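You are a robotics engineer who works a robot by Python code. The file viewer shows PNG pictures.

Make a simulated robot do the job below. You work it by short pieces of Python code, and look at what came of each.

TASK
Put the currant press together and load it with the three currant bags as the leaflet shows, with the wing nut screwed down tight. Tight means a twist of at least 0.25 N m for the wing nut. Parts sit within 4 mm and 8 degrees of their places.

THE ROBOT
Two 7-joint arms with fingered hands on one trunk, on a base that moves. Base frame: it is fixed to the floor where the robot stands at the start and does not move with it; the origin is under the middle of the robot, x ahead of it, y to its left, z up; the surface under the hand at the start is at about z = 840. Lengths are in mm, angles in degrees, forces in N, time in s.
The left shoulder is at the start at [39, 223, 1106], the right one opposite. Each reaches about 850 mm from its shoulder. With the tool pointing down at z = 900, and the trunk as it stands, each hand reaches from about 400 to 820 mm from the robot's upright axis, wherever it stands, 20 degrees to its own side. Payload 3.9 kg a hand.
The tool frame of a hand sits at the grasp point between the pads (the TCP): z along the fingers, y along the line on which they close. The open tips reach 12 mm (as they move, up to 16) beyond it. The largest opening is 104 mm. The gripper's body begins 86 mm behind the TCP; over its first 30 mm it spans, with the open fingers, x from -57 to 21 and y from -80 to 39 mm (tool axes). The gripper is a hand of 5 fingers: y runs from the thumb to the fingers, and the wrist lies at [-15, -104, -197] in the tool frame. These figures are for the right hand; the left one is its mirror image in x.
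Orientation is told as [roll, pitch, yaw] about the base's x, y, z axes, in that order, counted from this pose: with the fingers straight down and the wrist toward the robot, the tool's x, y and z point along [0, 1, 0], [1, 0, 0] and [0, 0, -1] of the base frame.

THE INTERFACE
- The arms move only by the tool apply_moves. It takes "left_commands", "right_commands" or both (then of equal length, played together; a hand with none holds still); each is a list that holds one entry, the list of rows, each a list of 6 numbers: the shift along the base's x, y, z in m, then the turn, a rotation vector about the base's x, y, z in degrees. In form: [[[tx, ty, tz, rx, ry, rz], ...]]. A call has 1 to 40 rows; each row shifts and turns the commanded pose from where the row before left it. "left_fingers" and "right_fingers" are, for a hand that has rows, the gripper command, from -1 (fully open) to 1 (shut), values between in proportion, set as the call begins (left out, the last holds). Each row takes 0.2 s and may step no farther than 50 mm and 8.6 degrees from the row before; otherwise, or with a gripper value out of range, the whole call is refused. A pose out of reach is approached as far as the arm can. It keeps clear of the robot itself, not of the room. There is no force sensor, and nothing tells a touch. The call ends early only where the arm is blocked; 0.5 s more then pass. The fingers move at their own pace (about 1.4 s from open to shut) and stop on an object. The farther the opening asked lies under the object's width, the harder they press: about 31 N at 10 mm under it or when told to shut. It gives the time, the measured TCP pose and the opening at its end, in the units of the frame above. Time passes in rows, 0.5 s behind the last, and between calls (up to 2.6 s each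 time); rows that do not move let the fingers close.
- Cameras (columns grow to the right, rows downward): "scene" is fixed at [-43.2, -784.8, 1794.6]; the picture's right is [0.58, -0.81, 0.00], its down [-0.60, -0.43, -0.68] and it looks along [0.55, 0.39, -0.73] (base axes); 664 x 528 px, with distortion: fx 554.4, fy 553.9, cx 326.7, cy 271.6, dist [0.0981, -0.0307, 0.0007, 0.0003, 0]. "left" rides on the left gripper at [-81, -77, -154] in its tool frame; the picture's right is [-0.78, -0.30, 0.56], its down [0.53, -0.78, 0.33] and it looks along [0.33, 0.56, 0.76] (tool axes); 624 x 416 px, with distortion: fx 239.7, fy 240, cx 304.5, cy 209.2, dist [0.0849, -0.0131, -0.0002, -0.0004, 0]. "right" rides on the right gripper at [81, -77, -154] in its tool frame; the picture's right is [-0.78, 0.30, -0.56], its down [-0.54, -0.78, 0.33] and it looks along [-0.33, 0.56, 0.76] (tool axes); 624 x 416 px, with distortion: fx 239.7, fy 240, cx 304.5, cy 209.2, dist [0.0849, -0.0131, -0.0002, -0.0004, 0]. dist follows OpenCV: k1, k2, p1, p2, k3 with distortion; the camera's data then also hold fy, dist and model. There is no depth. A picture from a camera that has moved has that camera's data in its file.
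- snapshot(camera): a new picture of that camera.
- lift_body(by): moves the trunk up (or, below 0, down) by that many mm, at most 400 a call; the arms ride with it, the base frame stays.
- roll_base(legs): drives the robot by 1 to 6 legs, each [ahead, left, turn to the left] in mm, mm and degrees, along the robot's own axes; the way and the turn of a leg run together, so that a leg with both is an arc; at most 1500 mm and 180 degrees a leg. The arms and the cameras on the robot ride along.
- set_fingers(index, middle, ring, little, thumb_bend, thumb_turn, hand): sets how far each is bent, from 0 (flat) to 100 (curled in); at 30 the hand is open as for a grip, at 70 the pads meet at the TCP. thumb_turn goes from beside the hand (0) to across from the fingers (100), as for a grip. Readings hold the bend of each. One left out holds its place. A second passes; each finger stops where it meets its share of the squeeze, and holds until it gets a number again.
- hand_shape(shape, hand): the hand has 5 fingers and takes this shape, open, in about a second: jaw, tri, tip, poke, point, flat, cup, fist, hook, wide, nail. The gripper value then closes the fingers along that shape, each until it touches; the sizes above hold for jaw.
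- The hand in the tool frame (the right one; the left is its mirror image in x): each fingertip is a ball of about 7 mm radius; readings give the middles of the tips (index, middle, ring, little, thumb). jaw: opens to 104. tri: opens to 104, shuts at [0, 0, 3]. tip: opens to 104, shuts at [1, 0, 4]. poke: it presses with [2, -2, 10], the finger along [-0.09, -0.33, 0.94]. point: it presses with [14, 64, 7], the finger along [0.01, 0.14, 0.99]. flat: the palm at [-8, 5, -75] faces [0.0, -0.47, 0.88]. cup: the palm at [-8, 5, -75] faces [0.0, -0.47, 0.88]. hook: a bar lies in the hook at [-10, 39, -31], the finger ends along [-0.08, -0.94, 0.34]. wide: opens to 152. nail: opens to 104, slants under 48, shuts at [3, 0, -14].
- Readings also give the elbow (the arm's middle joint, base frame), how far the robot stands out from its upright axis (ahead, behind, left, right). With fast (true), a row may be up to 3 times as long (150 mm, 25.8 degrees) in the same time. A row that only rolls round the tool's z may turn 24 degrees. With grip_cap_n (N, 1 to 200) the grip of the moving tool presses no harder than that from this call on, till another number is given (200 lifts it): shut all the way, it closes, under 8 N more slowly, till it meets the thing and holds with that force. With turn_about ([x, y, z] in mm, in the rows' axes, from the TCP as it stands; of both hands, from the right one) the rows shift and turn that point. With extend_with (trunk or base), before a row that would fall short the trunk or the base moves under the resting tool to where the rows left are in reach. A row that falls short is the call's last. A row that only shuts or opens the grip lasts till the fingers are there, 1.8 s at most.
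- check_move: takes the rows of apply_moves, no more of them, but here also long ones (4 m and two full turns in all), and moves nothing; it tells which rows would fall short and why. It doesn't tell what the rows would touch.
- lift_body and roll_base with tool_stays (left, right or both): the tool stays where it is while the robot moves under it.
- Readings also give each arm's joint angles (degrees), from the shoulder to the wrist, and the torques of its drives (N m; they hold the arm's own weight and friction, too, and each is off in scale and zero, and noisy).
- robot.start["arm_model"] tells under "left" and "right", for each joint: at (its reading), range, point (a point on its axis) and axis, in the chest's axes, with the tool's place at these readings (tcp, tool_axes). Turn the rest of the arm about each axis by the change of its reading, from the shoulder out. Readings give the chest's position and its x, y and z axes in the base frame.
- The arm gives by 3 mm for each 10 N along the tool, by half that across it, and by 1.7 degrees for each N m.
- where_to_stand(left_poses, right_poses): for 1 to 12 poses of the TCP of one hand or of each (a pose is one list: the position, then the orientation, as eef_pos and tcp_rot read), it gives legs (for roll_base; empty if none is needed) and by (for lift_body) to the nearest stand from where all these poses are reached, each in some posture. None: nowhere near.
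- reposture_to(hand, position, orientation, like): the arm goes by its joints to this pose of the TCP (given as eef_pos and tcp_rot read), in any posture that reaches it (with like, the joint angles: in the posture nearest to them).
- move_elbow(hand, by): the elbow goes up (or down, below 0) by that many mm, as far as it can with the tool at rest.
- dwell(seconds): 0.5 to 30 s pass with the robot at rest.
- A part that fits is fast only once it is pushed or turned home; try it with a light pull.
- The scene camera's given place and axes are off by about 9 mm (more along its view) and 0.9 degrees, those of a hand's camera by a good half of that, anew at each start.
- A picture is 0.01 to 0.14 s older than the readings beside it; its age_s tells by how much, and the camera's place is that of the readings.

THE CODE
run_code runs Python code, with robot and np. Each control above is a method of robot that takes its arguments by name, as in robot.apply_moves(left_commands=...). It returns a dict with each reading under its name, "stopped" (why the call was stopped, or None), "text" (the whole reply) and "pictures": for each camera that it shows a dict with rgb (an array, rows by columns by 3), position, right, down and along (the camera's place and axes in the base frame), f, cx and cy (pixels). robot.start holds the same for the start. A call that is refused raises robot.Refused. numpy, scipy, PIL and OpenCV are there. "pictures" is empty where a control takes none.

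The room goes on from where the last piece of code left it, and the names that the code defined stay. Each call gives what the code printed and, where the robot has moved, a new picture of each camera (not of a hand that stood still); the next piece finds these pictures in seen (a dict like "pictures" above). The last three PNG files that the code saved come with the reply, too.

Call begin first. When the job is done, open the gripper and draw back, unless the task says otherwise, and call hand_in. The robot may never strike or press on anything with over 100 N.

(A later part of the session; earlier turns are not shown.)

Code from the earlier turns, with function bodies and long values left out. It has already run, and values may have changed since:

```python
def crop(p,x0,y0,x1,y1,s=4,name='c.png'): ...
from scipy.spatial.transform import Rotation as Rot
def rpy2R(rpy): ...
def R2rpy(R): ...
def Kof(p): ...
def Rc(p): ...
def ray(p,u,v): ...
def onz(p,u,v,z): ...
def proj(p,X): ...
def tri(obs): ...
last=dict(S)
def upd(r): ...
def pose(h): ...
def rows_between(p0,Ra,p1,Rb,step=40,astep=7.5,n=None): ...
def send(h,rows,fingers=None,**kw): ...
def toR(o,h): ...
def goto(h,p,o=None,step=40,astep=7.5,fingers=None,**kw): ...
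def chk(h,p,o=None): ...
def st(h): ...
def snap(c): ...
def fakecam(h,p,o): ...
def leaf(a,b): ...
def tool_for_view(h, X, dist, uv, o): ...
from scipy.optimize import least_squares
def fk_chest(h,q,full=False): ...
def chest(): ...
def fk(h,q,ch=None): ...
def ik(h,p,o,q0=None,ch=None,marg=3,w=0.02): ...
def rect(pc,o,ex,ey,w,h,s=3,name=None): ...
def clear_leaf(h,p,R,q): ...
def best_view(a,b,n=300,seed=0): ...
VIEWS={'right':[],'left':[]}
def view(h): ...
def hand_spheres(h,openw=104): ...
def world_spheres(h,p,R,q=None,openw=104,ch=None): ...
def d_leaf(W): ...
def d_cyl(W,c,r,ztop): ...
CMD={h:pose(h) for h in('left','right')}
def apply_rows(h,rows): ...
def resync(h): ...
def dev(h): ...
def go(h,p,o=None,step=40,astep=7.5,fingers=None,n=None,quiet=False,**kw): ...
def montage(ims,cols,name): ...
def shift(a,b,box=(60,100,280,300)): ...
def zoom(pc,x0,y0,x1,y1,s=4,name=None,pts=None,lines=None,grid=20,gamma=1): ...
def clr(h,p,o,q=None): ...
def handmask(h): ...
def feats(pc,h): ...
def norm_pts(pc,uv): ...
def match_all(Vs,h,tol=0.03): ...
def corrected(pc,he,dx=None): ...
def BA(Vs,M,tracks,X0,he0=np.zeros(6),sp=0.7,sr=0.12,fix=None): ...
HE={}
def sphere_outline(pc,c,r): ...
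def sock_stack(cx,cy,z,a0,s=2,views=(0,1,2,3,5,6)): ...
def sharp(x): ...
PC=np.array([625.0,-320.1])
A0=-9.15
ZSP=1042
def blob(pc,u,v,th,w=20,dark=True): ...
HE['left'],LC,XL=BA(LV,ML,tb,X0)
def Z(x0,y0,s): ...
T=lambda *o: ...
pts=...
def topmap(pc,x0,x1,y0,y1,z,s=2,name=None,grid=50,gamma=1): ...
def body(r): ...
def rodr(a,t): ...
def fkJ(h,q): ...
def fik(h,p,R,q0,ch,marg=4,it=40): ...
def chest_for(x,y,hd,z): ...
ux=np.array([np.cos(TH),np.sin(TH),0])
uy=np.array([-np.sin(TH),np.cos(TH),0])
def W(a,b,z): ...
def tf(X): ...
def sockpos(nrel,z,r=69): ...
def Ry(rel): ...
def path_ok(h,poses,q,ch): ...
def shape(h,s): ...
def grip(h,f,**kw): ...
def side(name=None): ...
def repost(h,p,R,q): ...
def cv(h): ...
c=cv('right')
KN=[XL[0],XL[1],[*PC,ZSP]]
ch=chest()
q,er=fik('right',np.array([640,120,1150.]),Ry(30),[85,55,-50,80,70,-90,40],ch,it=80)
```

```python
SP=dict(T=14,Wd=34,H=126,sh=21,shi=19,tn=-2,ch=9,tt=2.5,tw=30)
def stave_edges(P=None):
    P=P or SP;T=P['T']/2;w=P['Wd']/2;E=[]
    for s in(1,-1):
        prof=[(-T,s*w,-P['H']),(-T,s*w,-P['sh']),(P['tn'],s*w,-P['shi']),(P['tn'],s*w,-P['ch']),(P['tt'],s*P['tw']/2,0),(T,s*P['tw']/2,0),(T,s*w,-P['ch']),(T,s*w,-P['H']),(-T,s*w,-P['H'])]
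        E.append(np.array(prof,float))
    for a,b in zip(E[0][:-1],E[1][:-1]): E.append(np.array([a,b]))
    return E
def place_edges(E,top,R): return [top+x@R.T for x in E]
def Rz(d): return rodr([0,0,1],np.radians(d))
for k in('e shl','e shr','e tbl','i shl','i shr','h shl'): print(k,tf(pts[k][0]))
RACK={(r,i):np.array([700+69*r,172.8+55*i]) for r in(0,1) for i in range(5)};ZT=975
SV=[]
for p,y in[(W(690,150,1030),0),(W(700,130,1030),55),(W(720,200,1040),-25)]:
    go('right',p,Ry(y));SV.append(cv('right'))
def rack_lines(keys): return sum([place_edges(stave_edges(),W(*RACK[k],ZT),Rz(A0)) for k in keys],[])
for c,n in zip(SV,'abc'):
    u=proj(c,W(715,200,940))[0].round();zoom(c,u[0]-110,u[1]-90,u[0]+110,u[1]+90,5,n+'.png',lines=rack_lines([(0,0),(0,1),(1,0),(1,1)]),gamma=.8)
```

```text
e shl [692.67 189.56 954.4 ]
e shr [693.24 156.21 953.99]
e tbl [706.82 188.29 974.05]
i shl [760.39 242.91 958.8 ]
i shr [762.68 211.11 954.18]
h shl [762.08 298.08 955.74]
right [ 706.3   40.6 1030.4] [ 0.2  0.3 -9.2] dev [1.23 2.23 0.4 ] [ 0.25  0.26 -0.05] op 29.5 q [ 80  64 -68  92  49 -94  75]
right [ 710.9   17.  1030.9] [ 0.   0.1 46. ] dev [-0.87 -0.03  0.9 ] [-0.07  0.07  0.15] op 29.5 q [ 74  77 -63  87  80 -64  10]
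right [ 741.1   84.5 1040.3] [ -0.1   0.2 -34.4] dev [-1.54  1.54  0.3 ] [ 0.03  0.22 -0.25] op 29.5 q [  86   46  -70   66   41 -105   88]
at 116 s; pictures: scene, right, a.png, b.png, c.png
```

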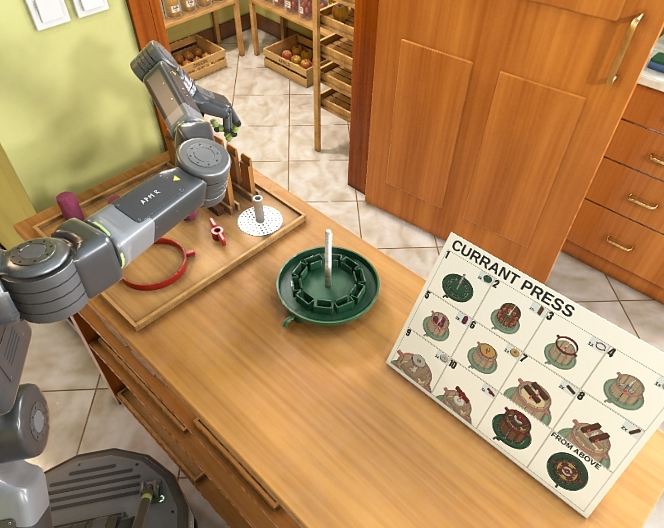

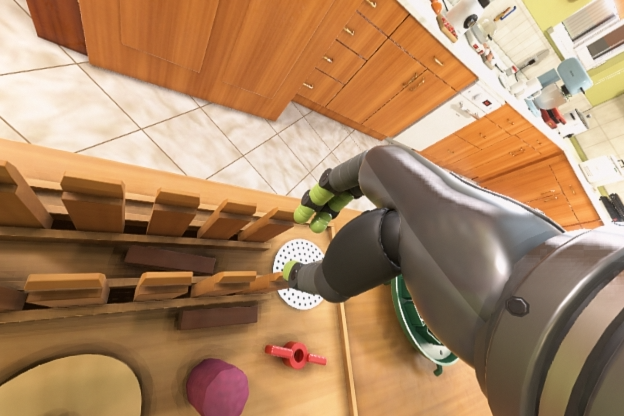

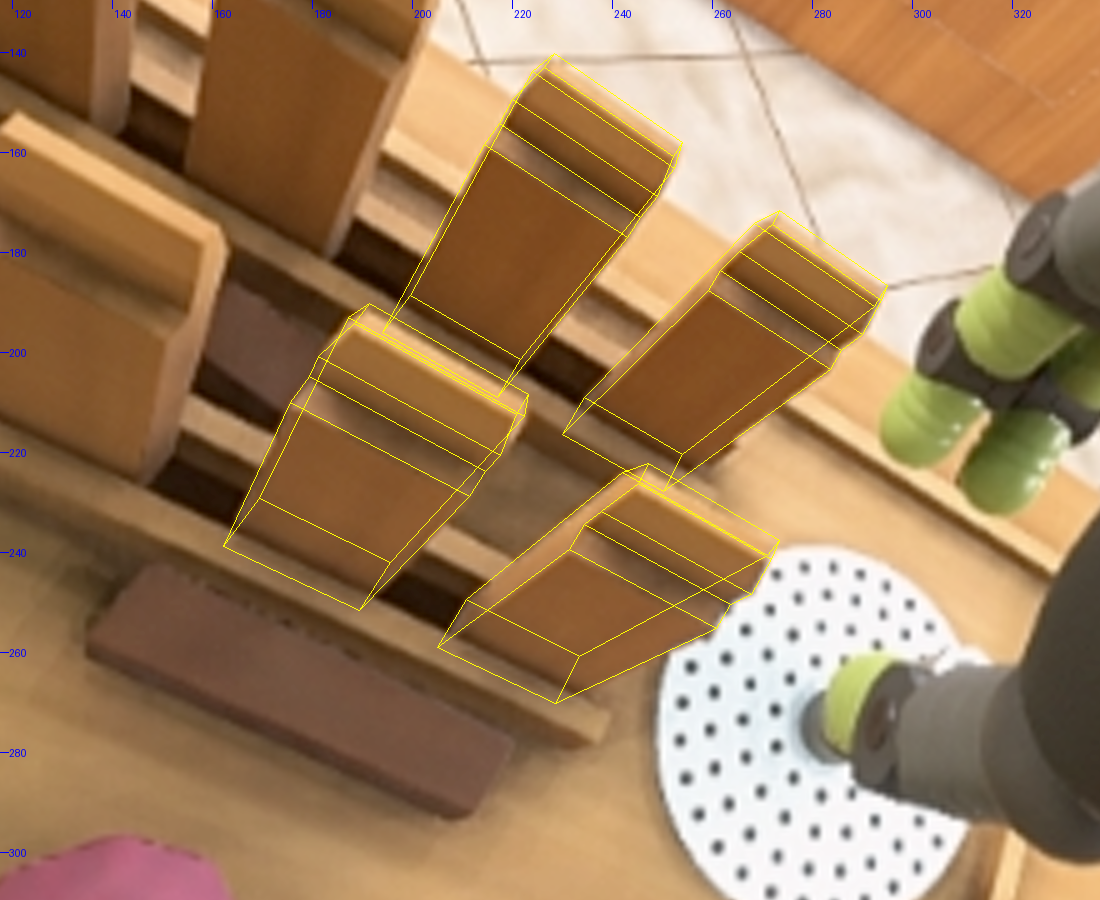

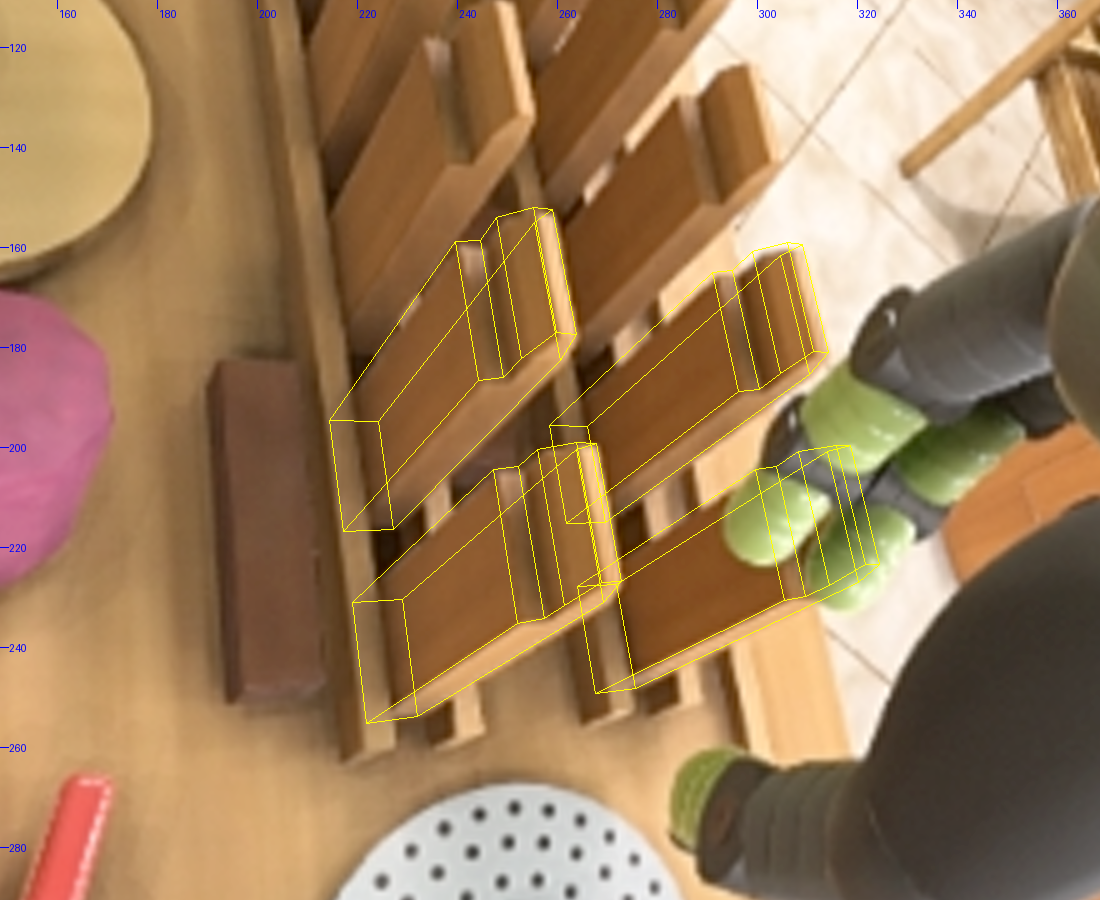

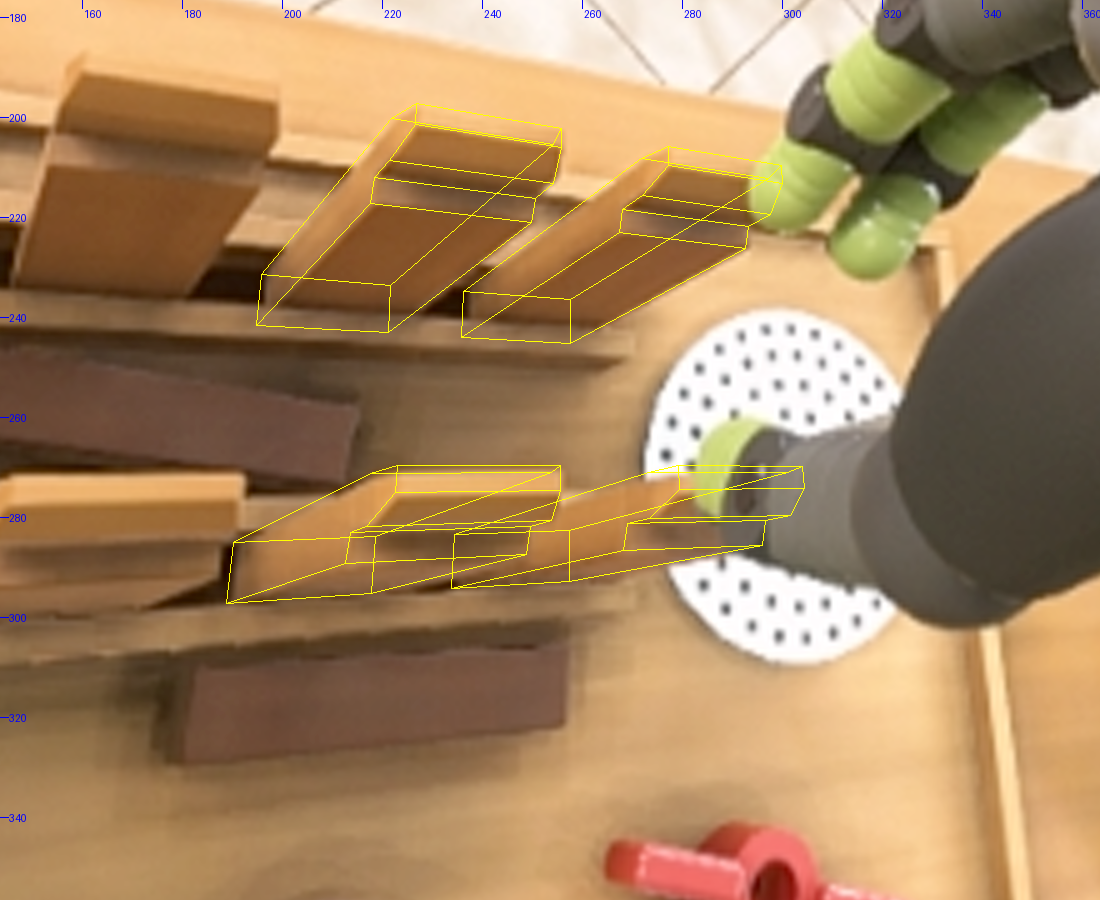

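```python
RACK={(r,i):np.array([700.5+69.5*r,172.8+55*i]) for r in(0,1) for i in range(5)};ZT=974.3;SP.update(sh=20.5,shi=19.5)
def f_open(w): return 1-2*w/104.
OFF=np.zeros(3)
def around(c,X,w=90,s=5,**k):
    u=proj(c,X)[0].round();return zoom(c,u[0]-w,u[1]-w,u[0]+w,u[1]+w,s,**k)
k=(0,0)
go('right',W(*RACK[k],1010),Ry(0),fingers=f_open(36))
go('right',W(*RACK[k],951),step=15);c=cv('right');print(last['right_fingertips'])
around(c,W(*RACK[k],920),name='a.png',lines=rack_lines([k]),gamma=.8);
```

```text
right [ 718.7   59.2 1010.4] [-0.1  0.  -9.5] dev [-0.37 -0.01  0.4 ] [-0.1   0.02 -0.35] op 34.6 q [ 79  61 -70  87  47 -91  76]
right [718.7  59.2 951.9] [-0.1  0.  -9.5] dev [-0.37 -0.01  0.9 ] [-0.1   0.02 -0.35] op 34.5 q [ 73  60 -71  86  44 -85  80]
[[9.6, 24.7, 3.8], [-7.7, 25.0, 3.8], [-25.1, -7.9, -55.2], [-36.0, -8.1, -61.6], [0.6, -25.9, 2.7]]
at 119 s; pictures: scene, right, a.png
```

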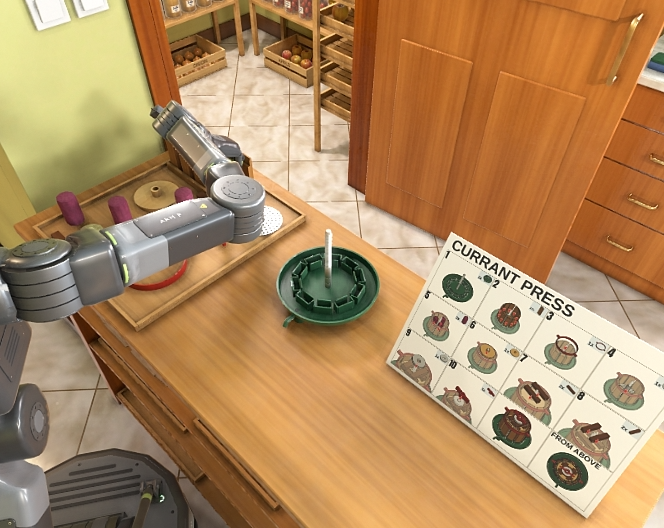

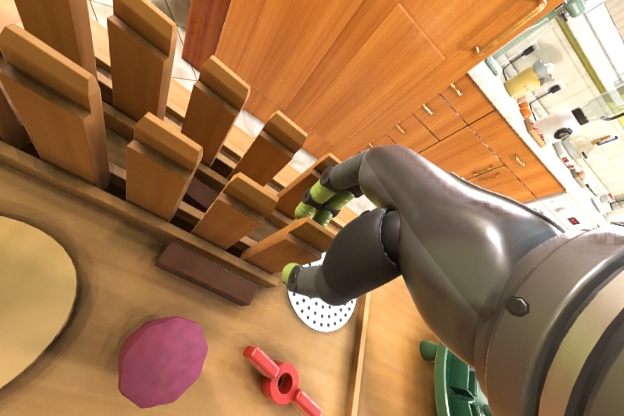

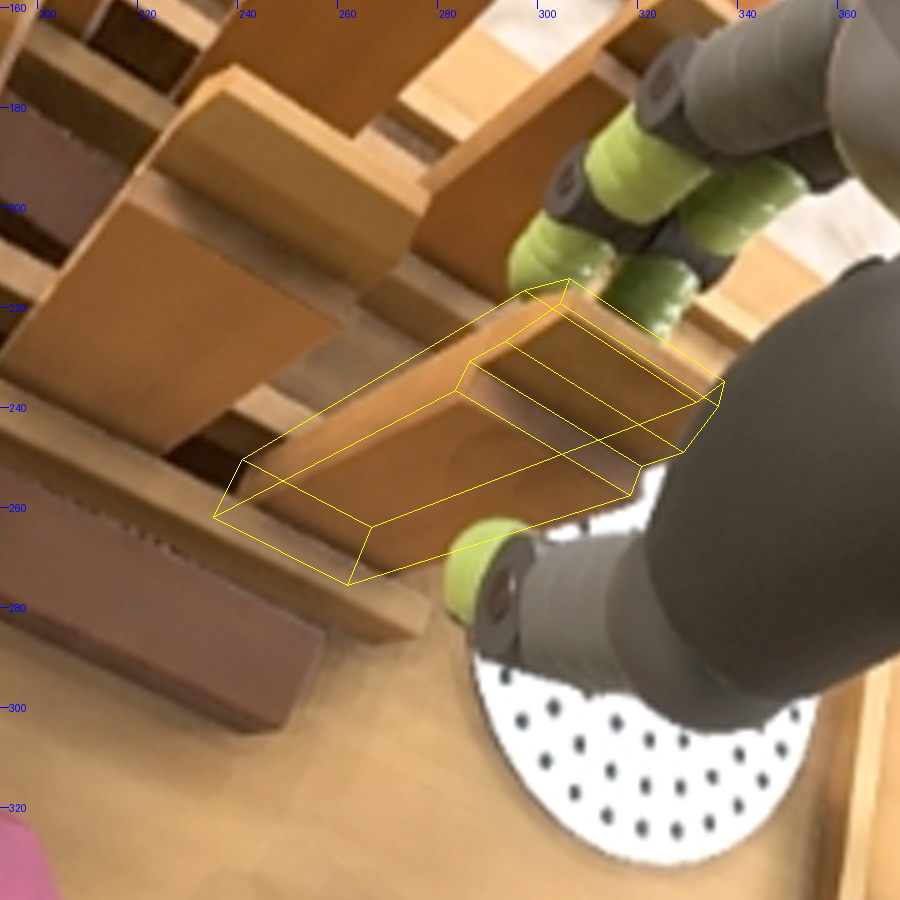

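```python
ALLV={'right':[(v['tcp'],v) for v in VIEWS['right']]+[(v['tcp'],v['raw']) for v in SV+[c]],'left':[(v['tcp'],v) for v in VIEWS['left']]}
NOM={};MNT={}
def orth(R): U,_,Vt=np.linalg.svd(R);return U@Vt
for h in ALLV:
    tt=np.mean([R.T@(v['position']-P) for (P,R),v in ALLV[h]],0);RR=orth(np.mean([R.T@Rc(v) for (P,R),v in ALLV[h]],0));NOM[h]=(tt,RR);print(h,tt)
def setmnt(h): MNT[h]=(NOM[h][0]+NOM[h][1]@HE[h][:3],NOM[h][1]@Rot.from_rotvec(HE[h][3:],degrees=True).as_matrix())
setmnt('left');setmnt('right')
def cam_at(h,pc,P,R):
    q=dict(pc);q['position']=P+R@MNT[h][0];q['right'],q['down'],q['along']=(R@MNT[h][1]).T;q['tcp']=(P,R);return q
def cv(h,wc=1.0):
    pc=snap(h);P1,R1=pose(h);R2=orth(Rc(pc))@NOM[h][1].T;Pc,Rc_=CMD[h]
    if np.linalg.norm(P1-Pc)>4: wc=0
    R=orth(R1+R2+0.5*wc*Rc_);P2=pc['position']-R@NOM[h][0];P=(P1+P2+wc*Pc)/(2+wc)
    q=cam_at(h,pc,P,R);q['raw']=pc;q['cmd']=CMD[h];q['h']=h;return q
def toolcam(c): return cam_at(c['h'],c,np.zeros(3),np.eye(3))
cb=cv('right')
grip('right',1,grip_cap_n=20);cg=cv('right')
go('right',W(*RACK[k],996),step=12);cl=cv('right');print(last['right_fingertips'],last['right_opening'])
RST=np.array([[0,1,0],[1,0,0],[0,0,-1.]]).T  # stave axes in the tool (thumb on shoulder side)
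E=place_edges(stave_edges(),np.array([0,0,-23.3]),RST)
montage([zoom(toolcam(x),215,190,355,300,5.5,lines=E,gamma=.8) for x in(cb,cg,cl)]+[zoom(cl,215,190,355,300,5.5,gamma=.8)],2,'a.png')
```

```text
right [  80.23  -77.28 -153.64]
left [ -81.61  -77.04 -154.06]
right opening 8.3 bend [67.0, 67.0, 97.0, 98.0, 66.0, 100.0] tips [[8.8, 9.4, 3.9], [-8.9, 11.1, 3.2], [-24.0, -7.2, -58.3], [-36.1, -8.5, -64.2], [0.1, -13.1, 3.0]]
right [718.7  61.5 994.8] [-0.1  0.  -9.4] dev [-0.37  2.29 -1.2 ] [-0.1   0.02 -0.25] op 6.6 q [ 77  60 -70  86  46 -89  77]
[[7.7, 10.2, 5.6], [-8.9, 11.1, 3.2], [-24.8, -5.1, -66.0], [-36.3, -4.3, -70.9], [-0.7, -12.3, 2.9]] 6.6
at 122 s; pictures: scene, right, a.png
```

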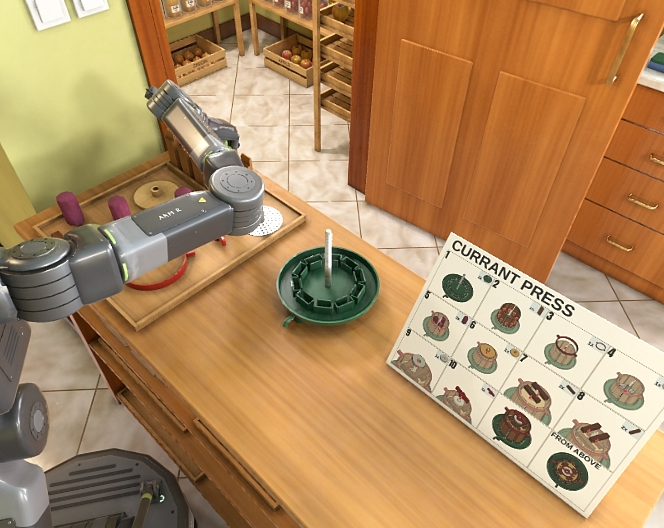

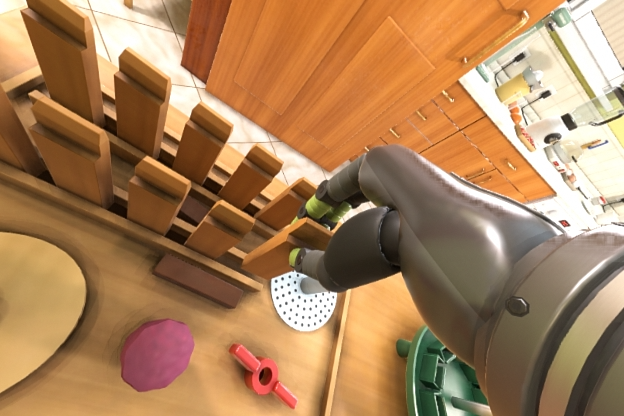

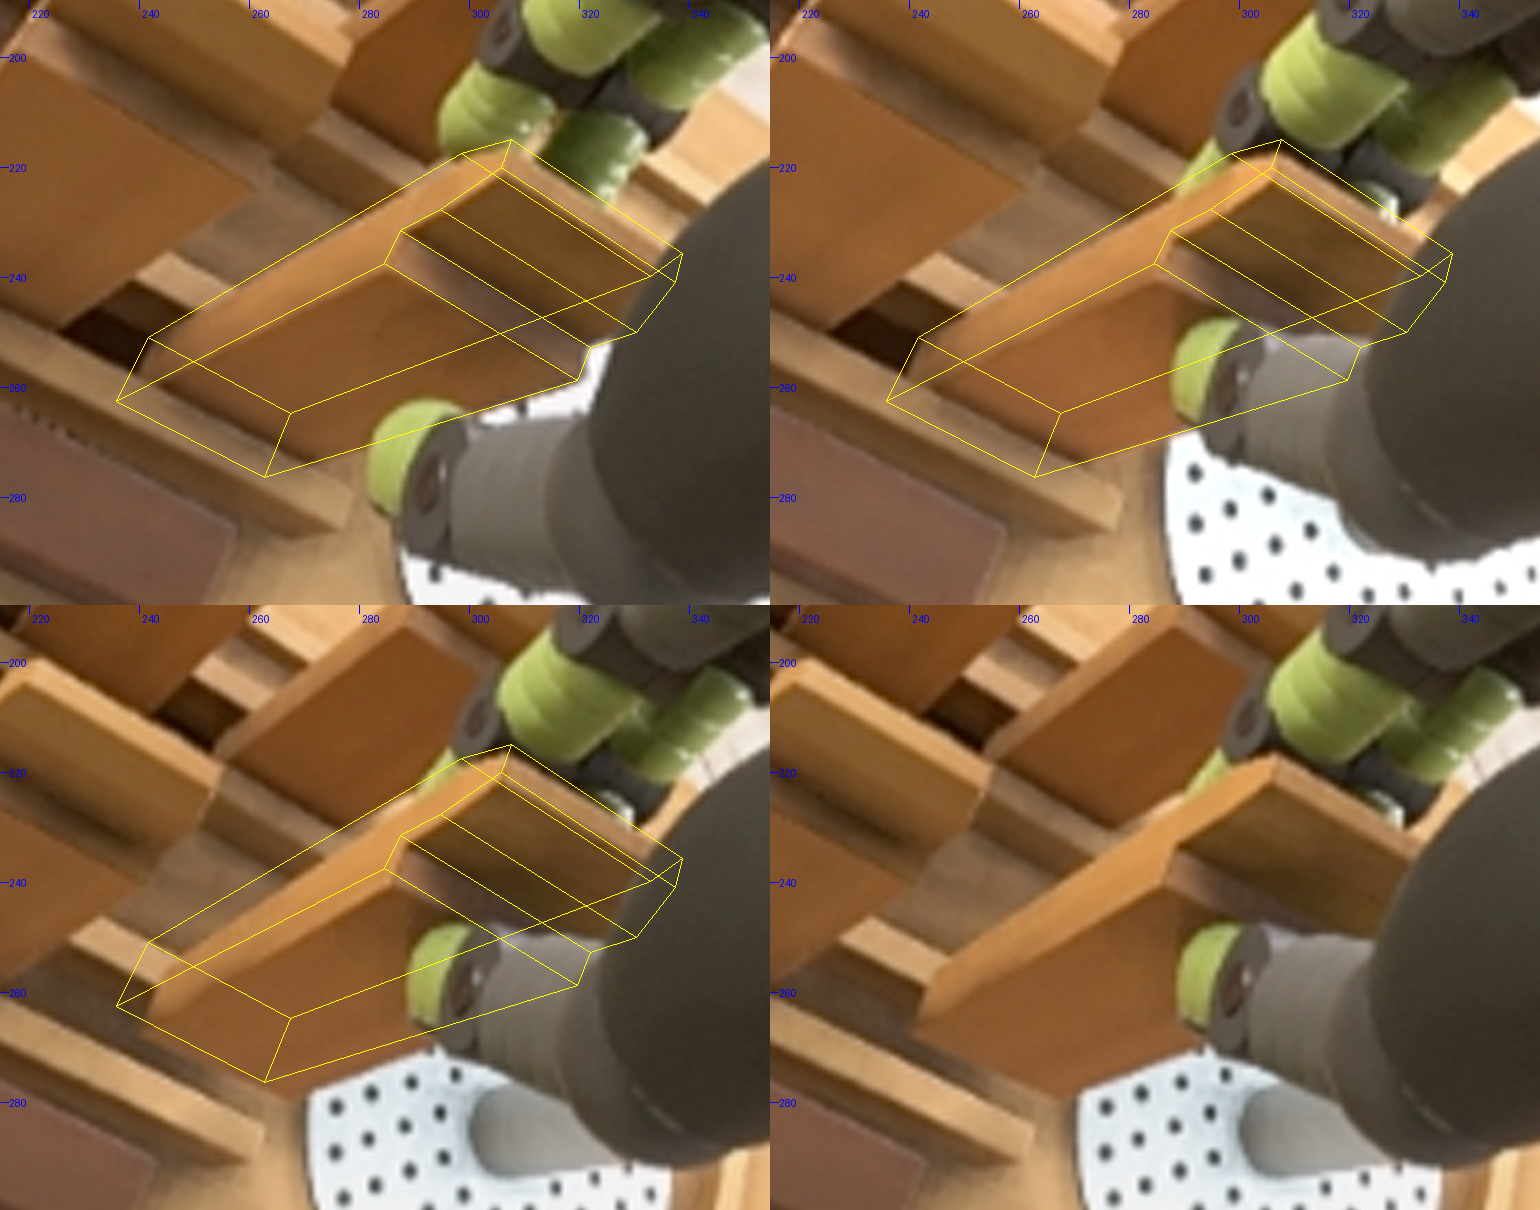

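```python
go('right',W(700.5,172.8,1110),step=25)
go('right',W(560,230,1130),Ry(30))
pR,RR=CMD['right'];ch=chest()
def find_view(h,Xc,want,dr=(170,230),n=3000,seed=0,yaws=(-90,60),mind=45,top=60,openw=104):
    o_='right' if h=='left' else 'left';WR=world_spheres(o_,*CMD[o_],np.array(last[o_+'_joint angles']),openw=30)
    rng=np.random.default_rng(seed);best=[];ch=chest()
    for _ in range(n):
        o=(rng.uniform(-45,45),rng.uniform(-45,20),rng.uniform(*yaws));dist=rng.uniform(*dr);uv=(rng.uniform(400,520),rng.uniform(110,300)) if h=='left' else (rng.uniform(90,200),rng.uniform(110,300))
        p,d=tool_for_view(h,Xc,dist,uv,o);best.append((d@want/np.linalg.norm(want),p,o))
    best.sort(key=lambda t:-t[0])
    for cs,p,o in best[:top]:
        q,er=fik(h,p,rpy2R(o),last[h+'_joint angles'],ch,it=60);WL=world_spheres(h,p,rpy2R(o),q,openw)
        dm=(np.linalg.norm(WL[:,None,:3]-WR[None,:,:3],axis=2)-WL[:,None,3]-WR[None,:,3]).min();dx=(np.linalg.norm(WL[:,:3]-Xc,axis=1)-WL[:,3]).min()
        wall=(560-WL[:,:3]@uy-WL[:,3])[WL[:,:3]@ux>280];wall=wall.min() if len(wall) else 999
        if er<1 and dm>mind and dx>70 and wall>40 and (WL[:,2]-WL[:,3]).min()>1020: print(round(cs,3),p,np.round(o),q.round(),round(dm),round(dx),round(wall));return p,o
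find_view('left',pR+[0,0,-40],np.array([0.5,-0.7,-0.4]),dr=(220,300),top=200)
find_view('left',pR+[0,0,-40],np.array([0.9,-0.1,-0.4]),dr=(220,300),top=200)
```

```text
right [ 718.8   59.6 1109. ] [-0.2  0.1 -9.5] dev [-0.27  0.39 -1.  ] [-0.18  0.13 -0.35] op 6.8 q [  90   58  -68   83   50 -101   68]
right [ 589.3  139.2 1130.1] [-0.2  0.2 20.8] dev [-0.15  1.18  0.1 ] [-0.26  0.12 -0.05] op 6.8 q [  88   56  -62  104   59 -101   62]
0.99 [ 582.98  288.25 1055.09] [-21. -24. -10.] [ 79. -16. -42.  25.  87. -54. -34.] 105 133 40
0.999 [ 471.51  280.74 1160.13] [ 17. -41.  -8.] [ 73.  11. -62. 104.  20. -57.  36.] 50 174 163
at 125 s; pictures: scene, right
```

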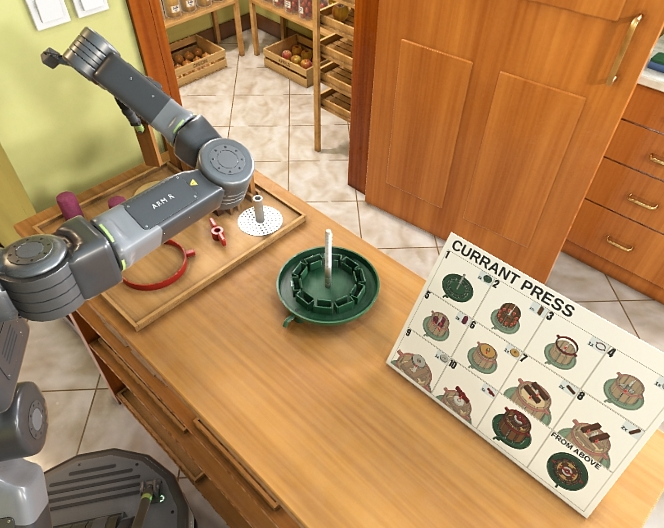

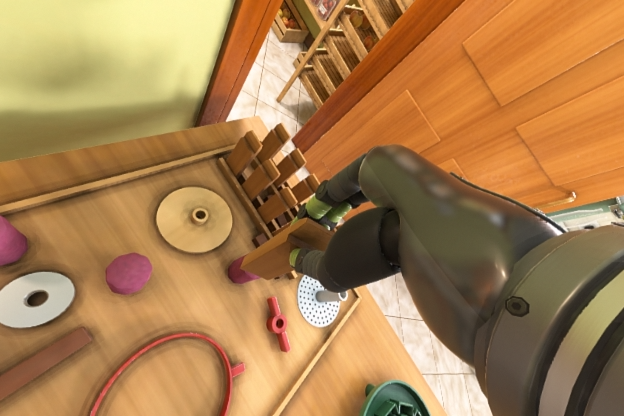

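```python
def base(): x,y,h=last['robot x, y, heading'];return np.array([x,y,0]),Rz(h)
def r2w(p): b,R=base();return b+R@np.array(p,float)
def w2r(p): b,R=base();return (np.array(p,float)-b)@R
print('transit in robot frame',w2r(CMD['right'][0]))
r=body(robot.roll_base(legs=[[0,0,-35]]))
pR,RR=CMD['right'];Xc=pR+[0,0,-45];ch=chest();b,Rb=base();want=Rb@np.array([0.25,-0.9,-0.3]);want/=np.linalg.norm(want)
rng=np.random.default_rng(0);best=[]
for _ in range(12000):
    o=(rng.uniform(-70,10),rng.uniform(-60,20),rng.uniform(-60,40));dist=rng.uniform(250,330);uv=(rng.uniform(440,540),rng.uniform(130,290))
    p,d=tool_for_view('left',Xc,dist,uv,o)
    if d@want>0.96:
        WL=world_spheres('left',p,rpy2R(o));ymin=(w2r(WL[:,:3])[:,1]-WL[:,3]).min();best.append((ymin-dist*0.5,ymin,p,o,d,dist))
best.sort(key=lambda t:-t[0]);n=0
for s_,ymin,p,o,d,dist in best[:80]:
    q,er=fik('left',p,rpy2R(o),last['left_joint angles'],ch,marg=10,it=60);WL=world_spheres('left',p,rpy2R(o),q)
    if er<1: print(round(ymin),w2r(p),np.round(o),d@Rb,round(dist),q.round(),(WL[:,2]-WL[:,3]).min().round());n+=1;
    if n==1 and er<1: pL,oL=p,o
    if n>4: break
```

```text
transit in robot frame [ 507.98 -318.75 1130.  ]
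chest [-21.2, -3.5, 1199.9] ax [ 0.98  0.18 -0.02] xyh [-2.2, 0.9, 10.6] out [560.0, 358.0, 561.0, 561.0] trav [-314.0, 77.0]
left [ 363.   331.1 1153.1] [-0.1  0.4 10.7] open 103.3 q [  73.2   53.8  -34.   123.    68.4 -110.6   50. ] t 127.1
right [ 563.6 -221.5 1130.2] [  0.    0.1 -14.1] open 5.9 q [  88.4   55.8  -62.2  104.    58.9 -100.5   62.2] t 127.1
-108 [ 472.36  -93.81 1064.51] [-36.   6.  12.] [ 0.33 -0.8  -0.5 ] 315 [ 63.  12. -53. 107.  42. -87.  86.] 1009.0
-111 [ 508.54  -96.75 1058.19] [-42. -19.  11.] [ 0.43 -0.84 -0.34] 317 [ 51.  15. -53. 111.  17. -65.  79.] 953.0
-106 [ 511.41  -86.59 1091.69] [-35. -10.   7.] [ 0.33 -0.8  -0.5 ] 328 [ 63.  14. -51. 106.  35. -77.  74.] 1009.0
-109 [ 520.29  -90.12 1075.83] [-38. -33.   7.] [ 0.47 -0.84 -0.28] 323 [ 50.  16. -53. 112.   8. -57.  72.] 947.0
-119 [ 486.51 -105.75 1058.81] [-38.  -9.  13.] [ 0.44 -0.79 -0.42] 306 [ 58.  12. -56. 111.  24. -78.  85.] 982.0
at 127 s; pictures: scene, right, left
```

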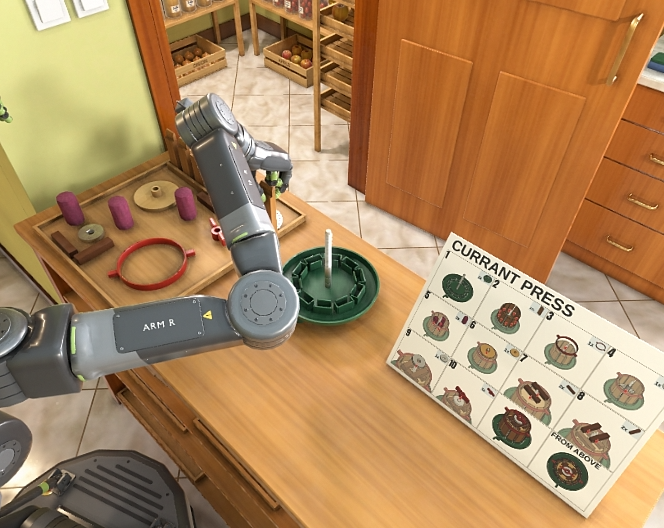

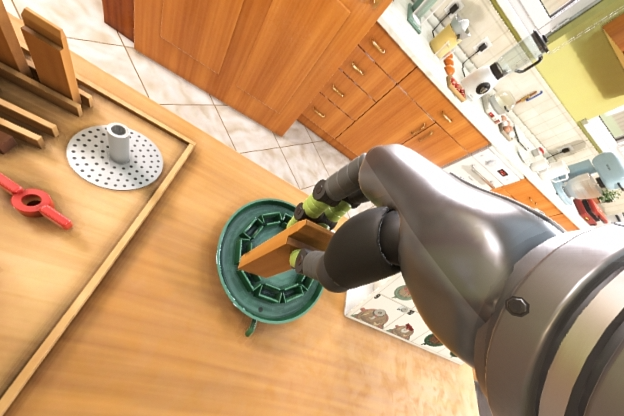

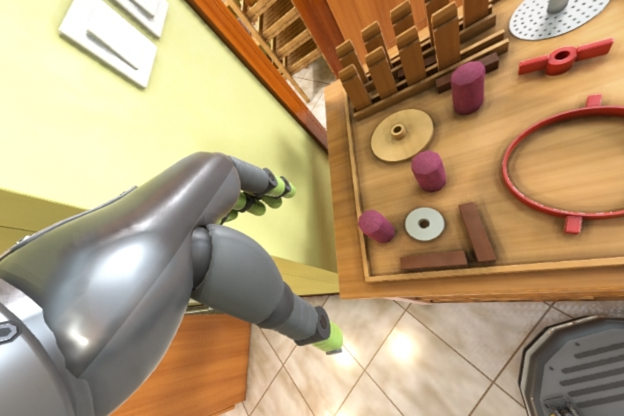

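```python
go('left',r2w([470,60,1120]),(-20,3,12));go('left',pL+[0,0,15],oL);print(last['left_elbow'])
cL=cv('left');cR=cv('right');P,R=cR['tcp']
EW=[P+x@R.T for x in E]
around(cL,P+[0,0,-40],w=110,name='a.png',lines=EW,gamma=.8);around(cL,P+[0,0,-40],w=110,name='b.png',gamma=.8)
zoom(cR,215,190,355,300,8,'c.png',gamma=.8);print(last['right_fingertips'])
```

```text
left [ 450.5  146.4 1120. ] [-19.9   2.9  12.1] dev [1.76 0.07 0.  ] [ 0.12 -0.08  0.09] op 103.3 q [ 78  33 -53 114  61 -95  76]
left [ 479.7   -3.4 1076.4] [-36.1   5.6  12.4] dev [ 0.34  1.02 -3.11] [ 0.13 -0.14  0.18] op 103.3 q [ 70  16 -58 107  47 -83  92]
[258.1, 352.0, 1092.8]
[[9.8, 8.9, 3.5], [-6.3, 10.9, 2.7], [-24.5, -3.9, -66.2], [-36.3, -4.3, -70.9], [0.4, -13.8, 2.9]]
at 131 s; pictures: scene, left, a.png, b.png, c.png
```

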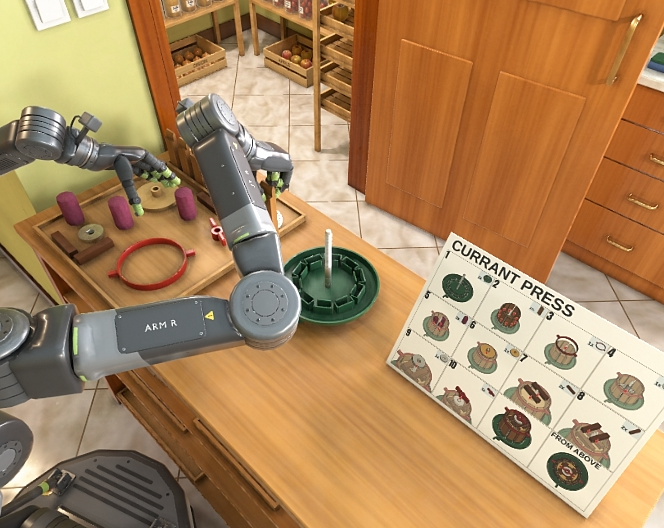

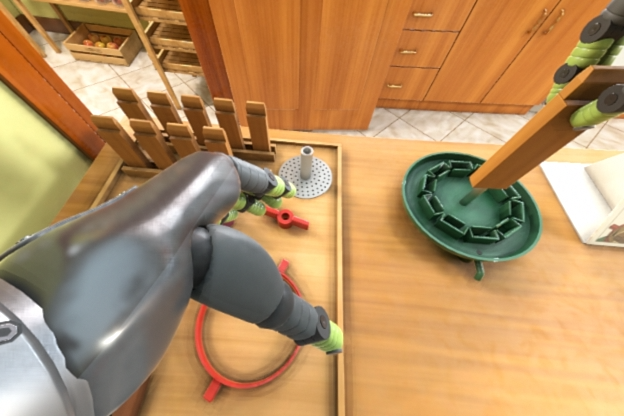

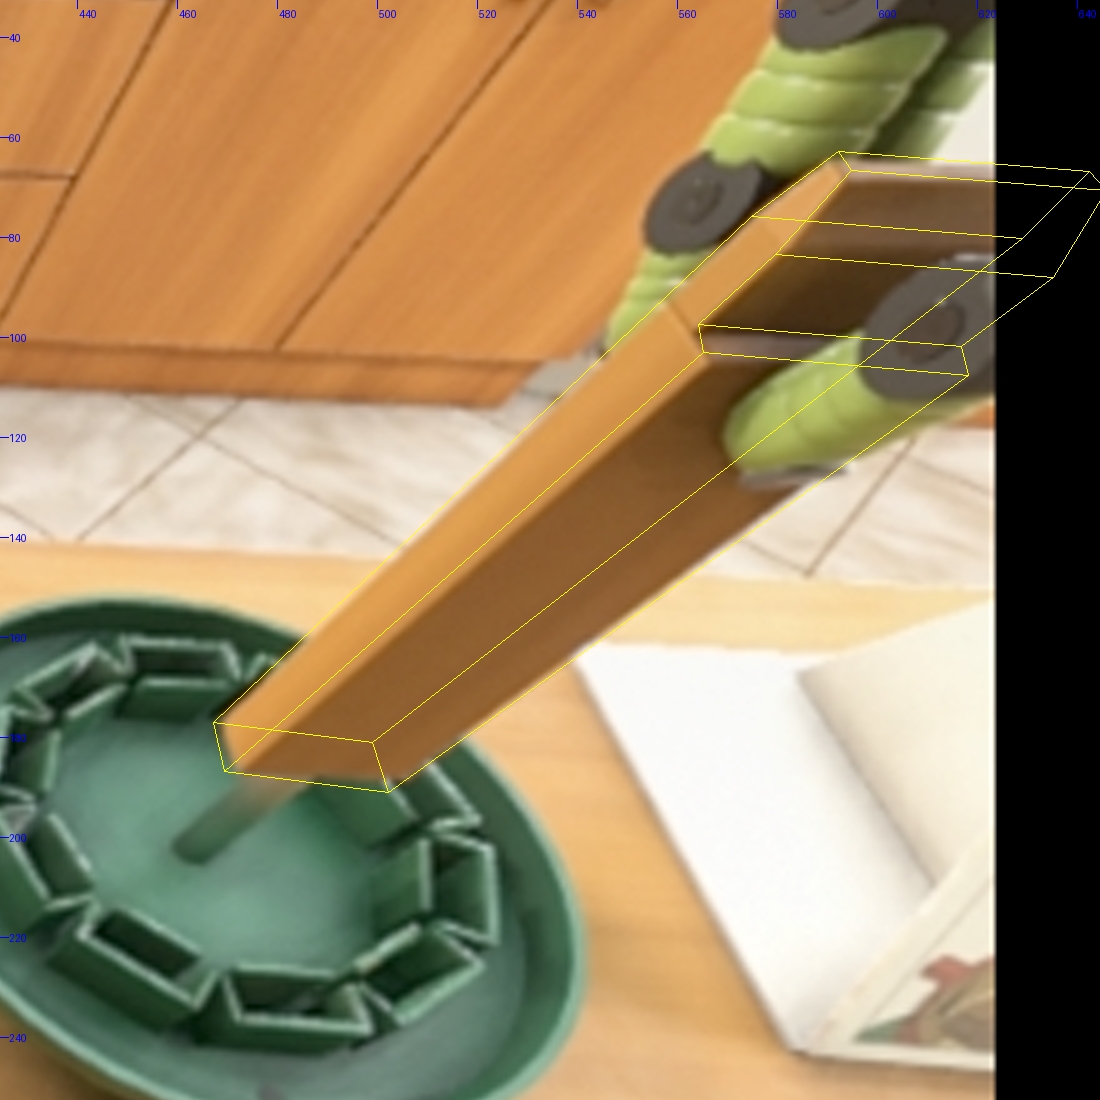

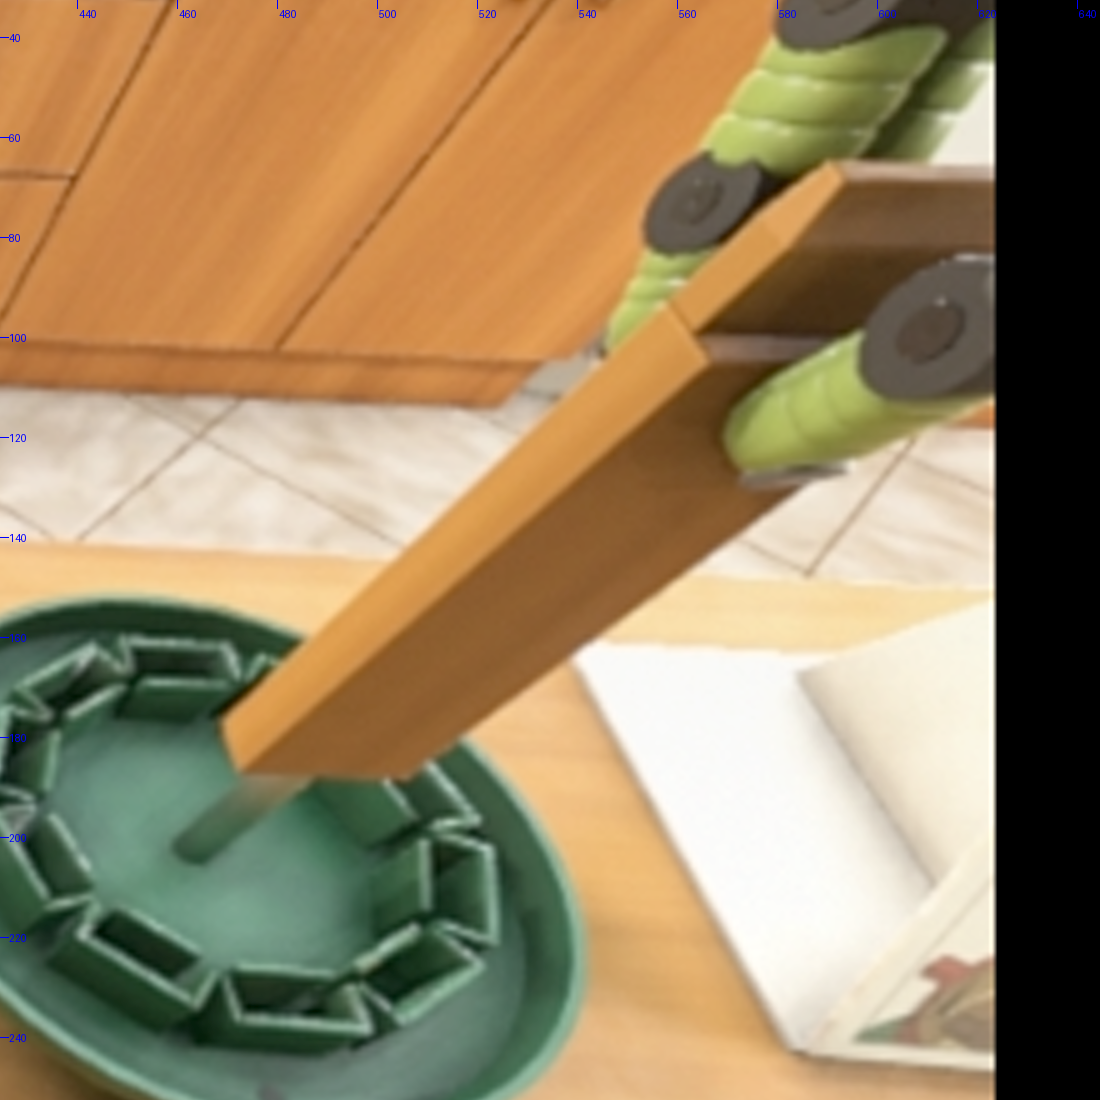

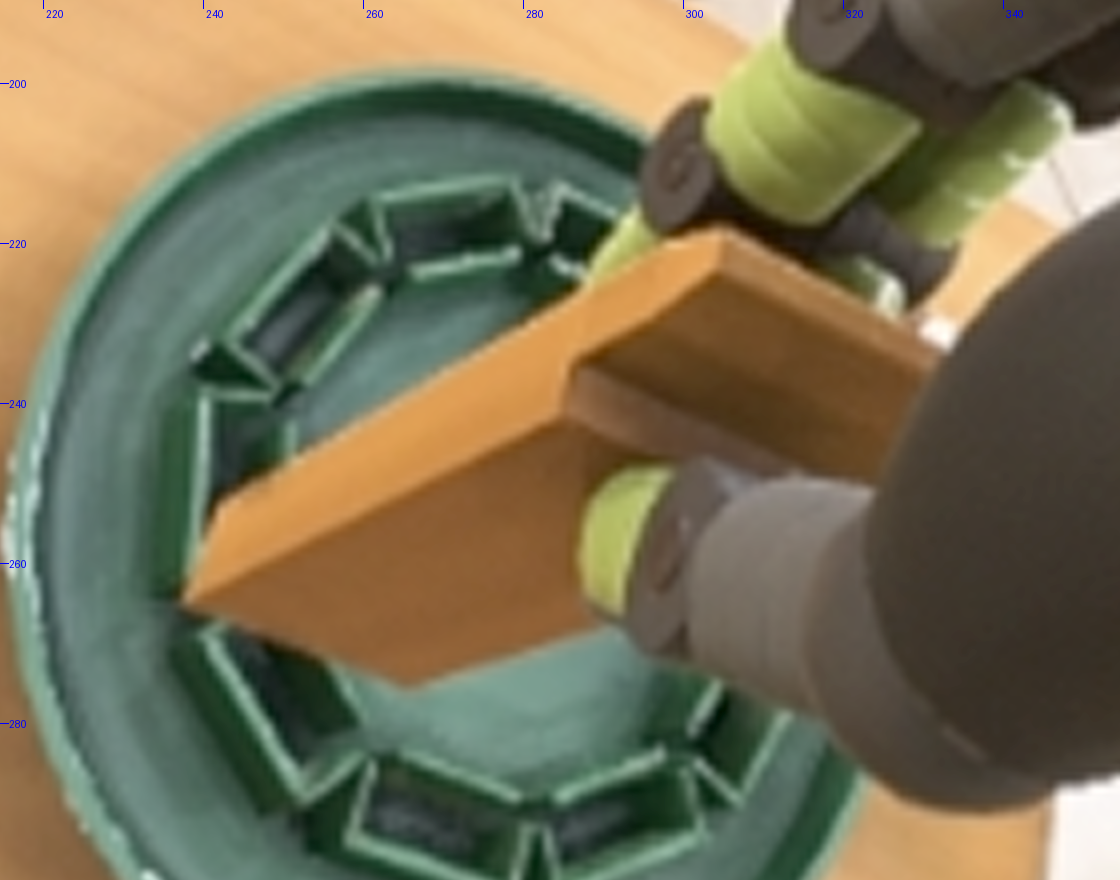

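```python
u=proj(cL,P+[0,0,-40])[0].round();zl=Z(u[0]-110,u[1]-110,5);zr=Z(215,190,8)
def corners(S_):
    T,Wd,H,sh,tn,tt,tw,w2=S_;T/=2;w=Wd/2
    return dict(bfl=(-T,w,-H),bfr=(-T,-w,-H),bbl=(T,w,-H),bbr=(T,-w,-H),sol=(-T,w,-sh),sor=(-T,-w,-sh),sil=(tn,w2/2,-sh),sbl=(T,w,-sh),tbl=(T,tw/2,0),tfl=(tt,tw/2,0))
oR_={'bfl':zr(182,602),'bfr':zr(410,689),'bbl':zr(220,504),'sol':zr(560,416),'sil':zr(578,364),'tbl':zr(712,226),'tfl':zr(720,273)}
oL_={'bfl':zl(243,772),'bfr':zl(412,778),'bbl':zl(219,720),'sol':zl(709,361),'sil':zl(694,334),'sbl':zl(668,303),'tbl':zl(835,161),'tfl':zl(846,179)}
def f(x):
    C=corners(x[6:14]);Rs=Rot.from_rotvec(x[3:6],degrees=True).as_matrix()@RST;Wp=lambda k:P+R@(x[:3]+Rs@np.array(C[k]))
    r=[proj(cR,Wp(k))[0]-v for k,v in oR_.items()]+[proj(cL,Wp(k)+x[14:17])[0]-v for k,v in oL_.items()]
    return np.r_[np.ravel(r),x[14:17]/4]
s=least_squares(f,[0,0,-23,0,0,0,13,33,125,20.5,-2,2.5,30,32,0,0,0]);print(s.x,s.fun.std())
print(np.sqrt(np.diag(np.linalg.inv(s.jac.T@s.jac)))*0.3)
```

```text
[ -1.63  -0.07 -21.03  -0.03  -0.3   -6.07  13.77  35.37 122.78  20.55  -0.85   2.7   32.06  34.34   0.55   0.83   1.96] 0.43357653493073045
[0.91 1.04 1.64 0.21 0.23 0.42 0.24 0.43 1.01 0.26 0.24 0.25 0.74 0.62 0.65 1.01 1.03]
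at 131 s; pictures: none, as the robot has not moved
```

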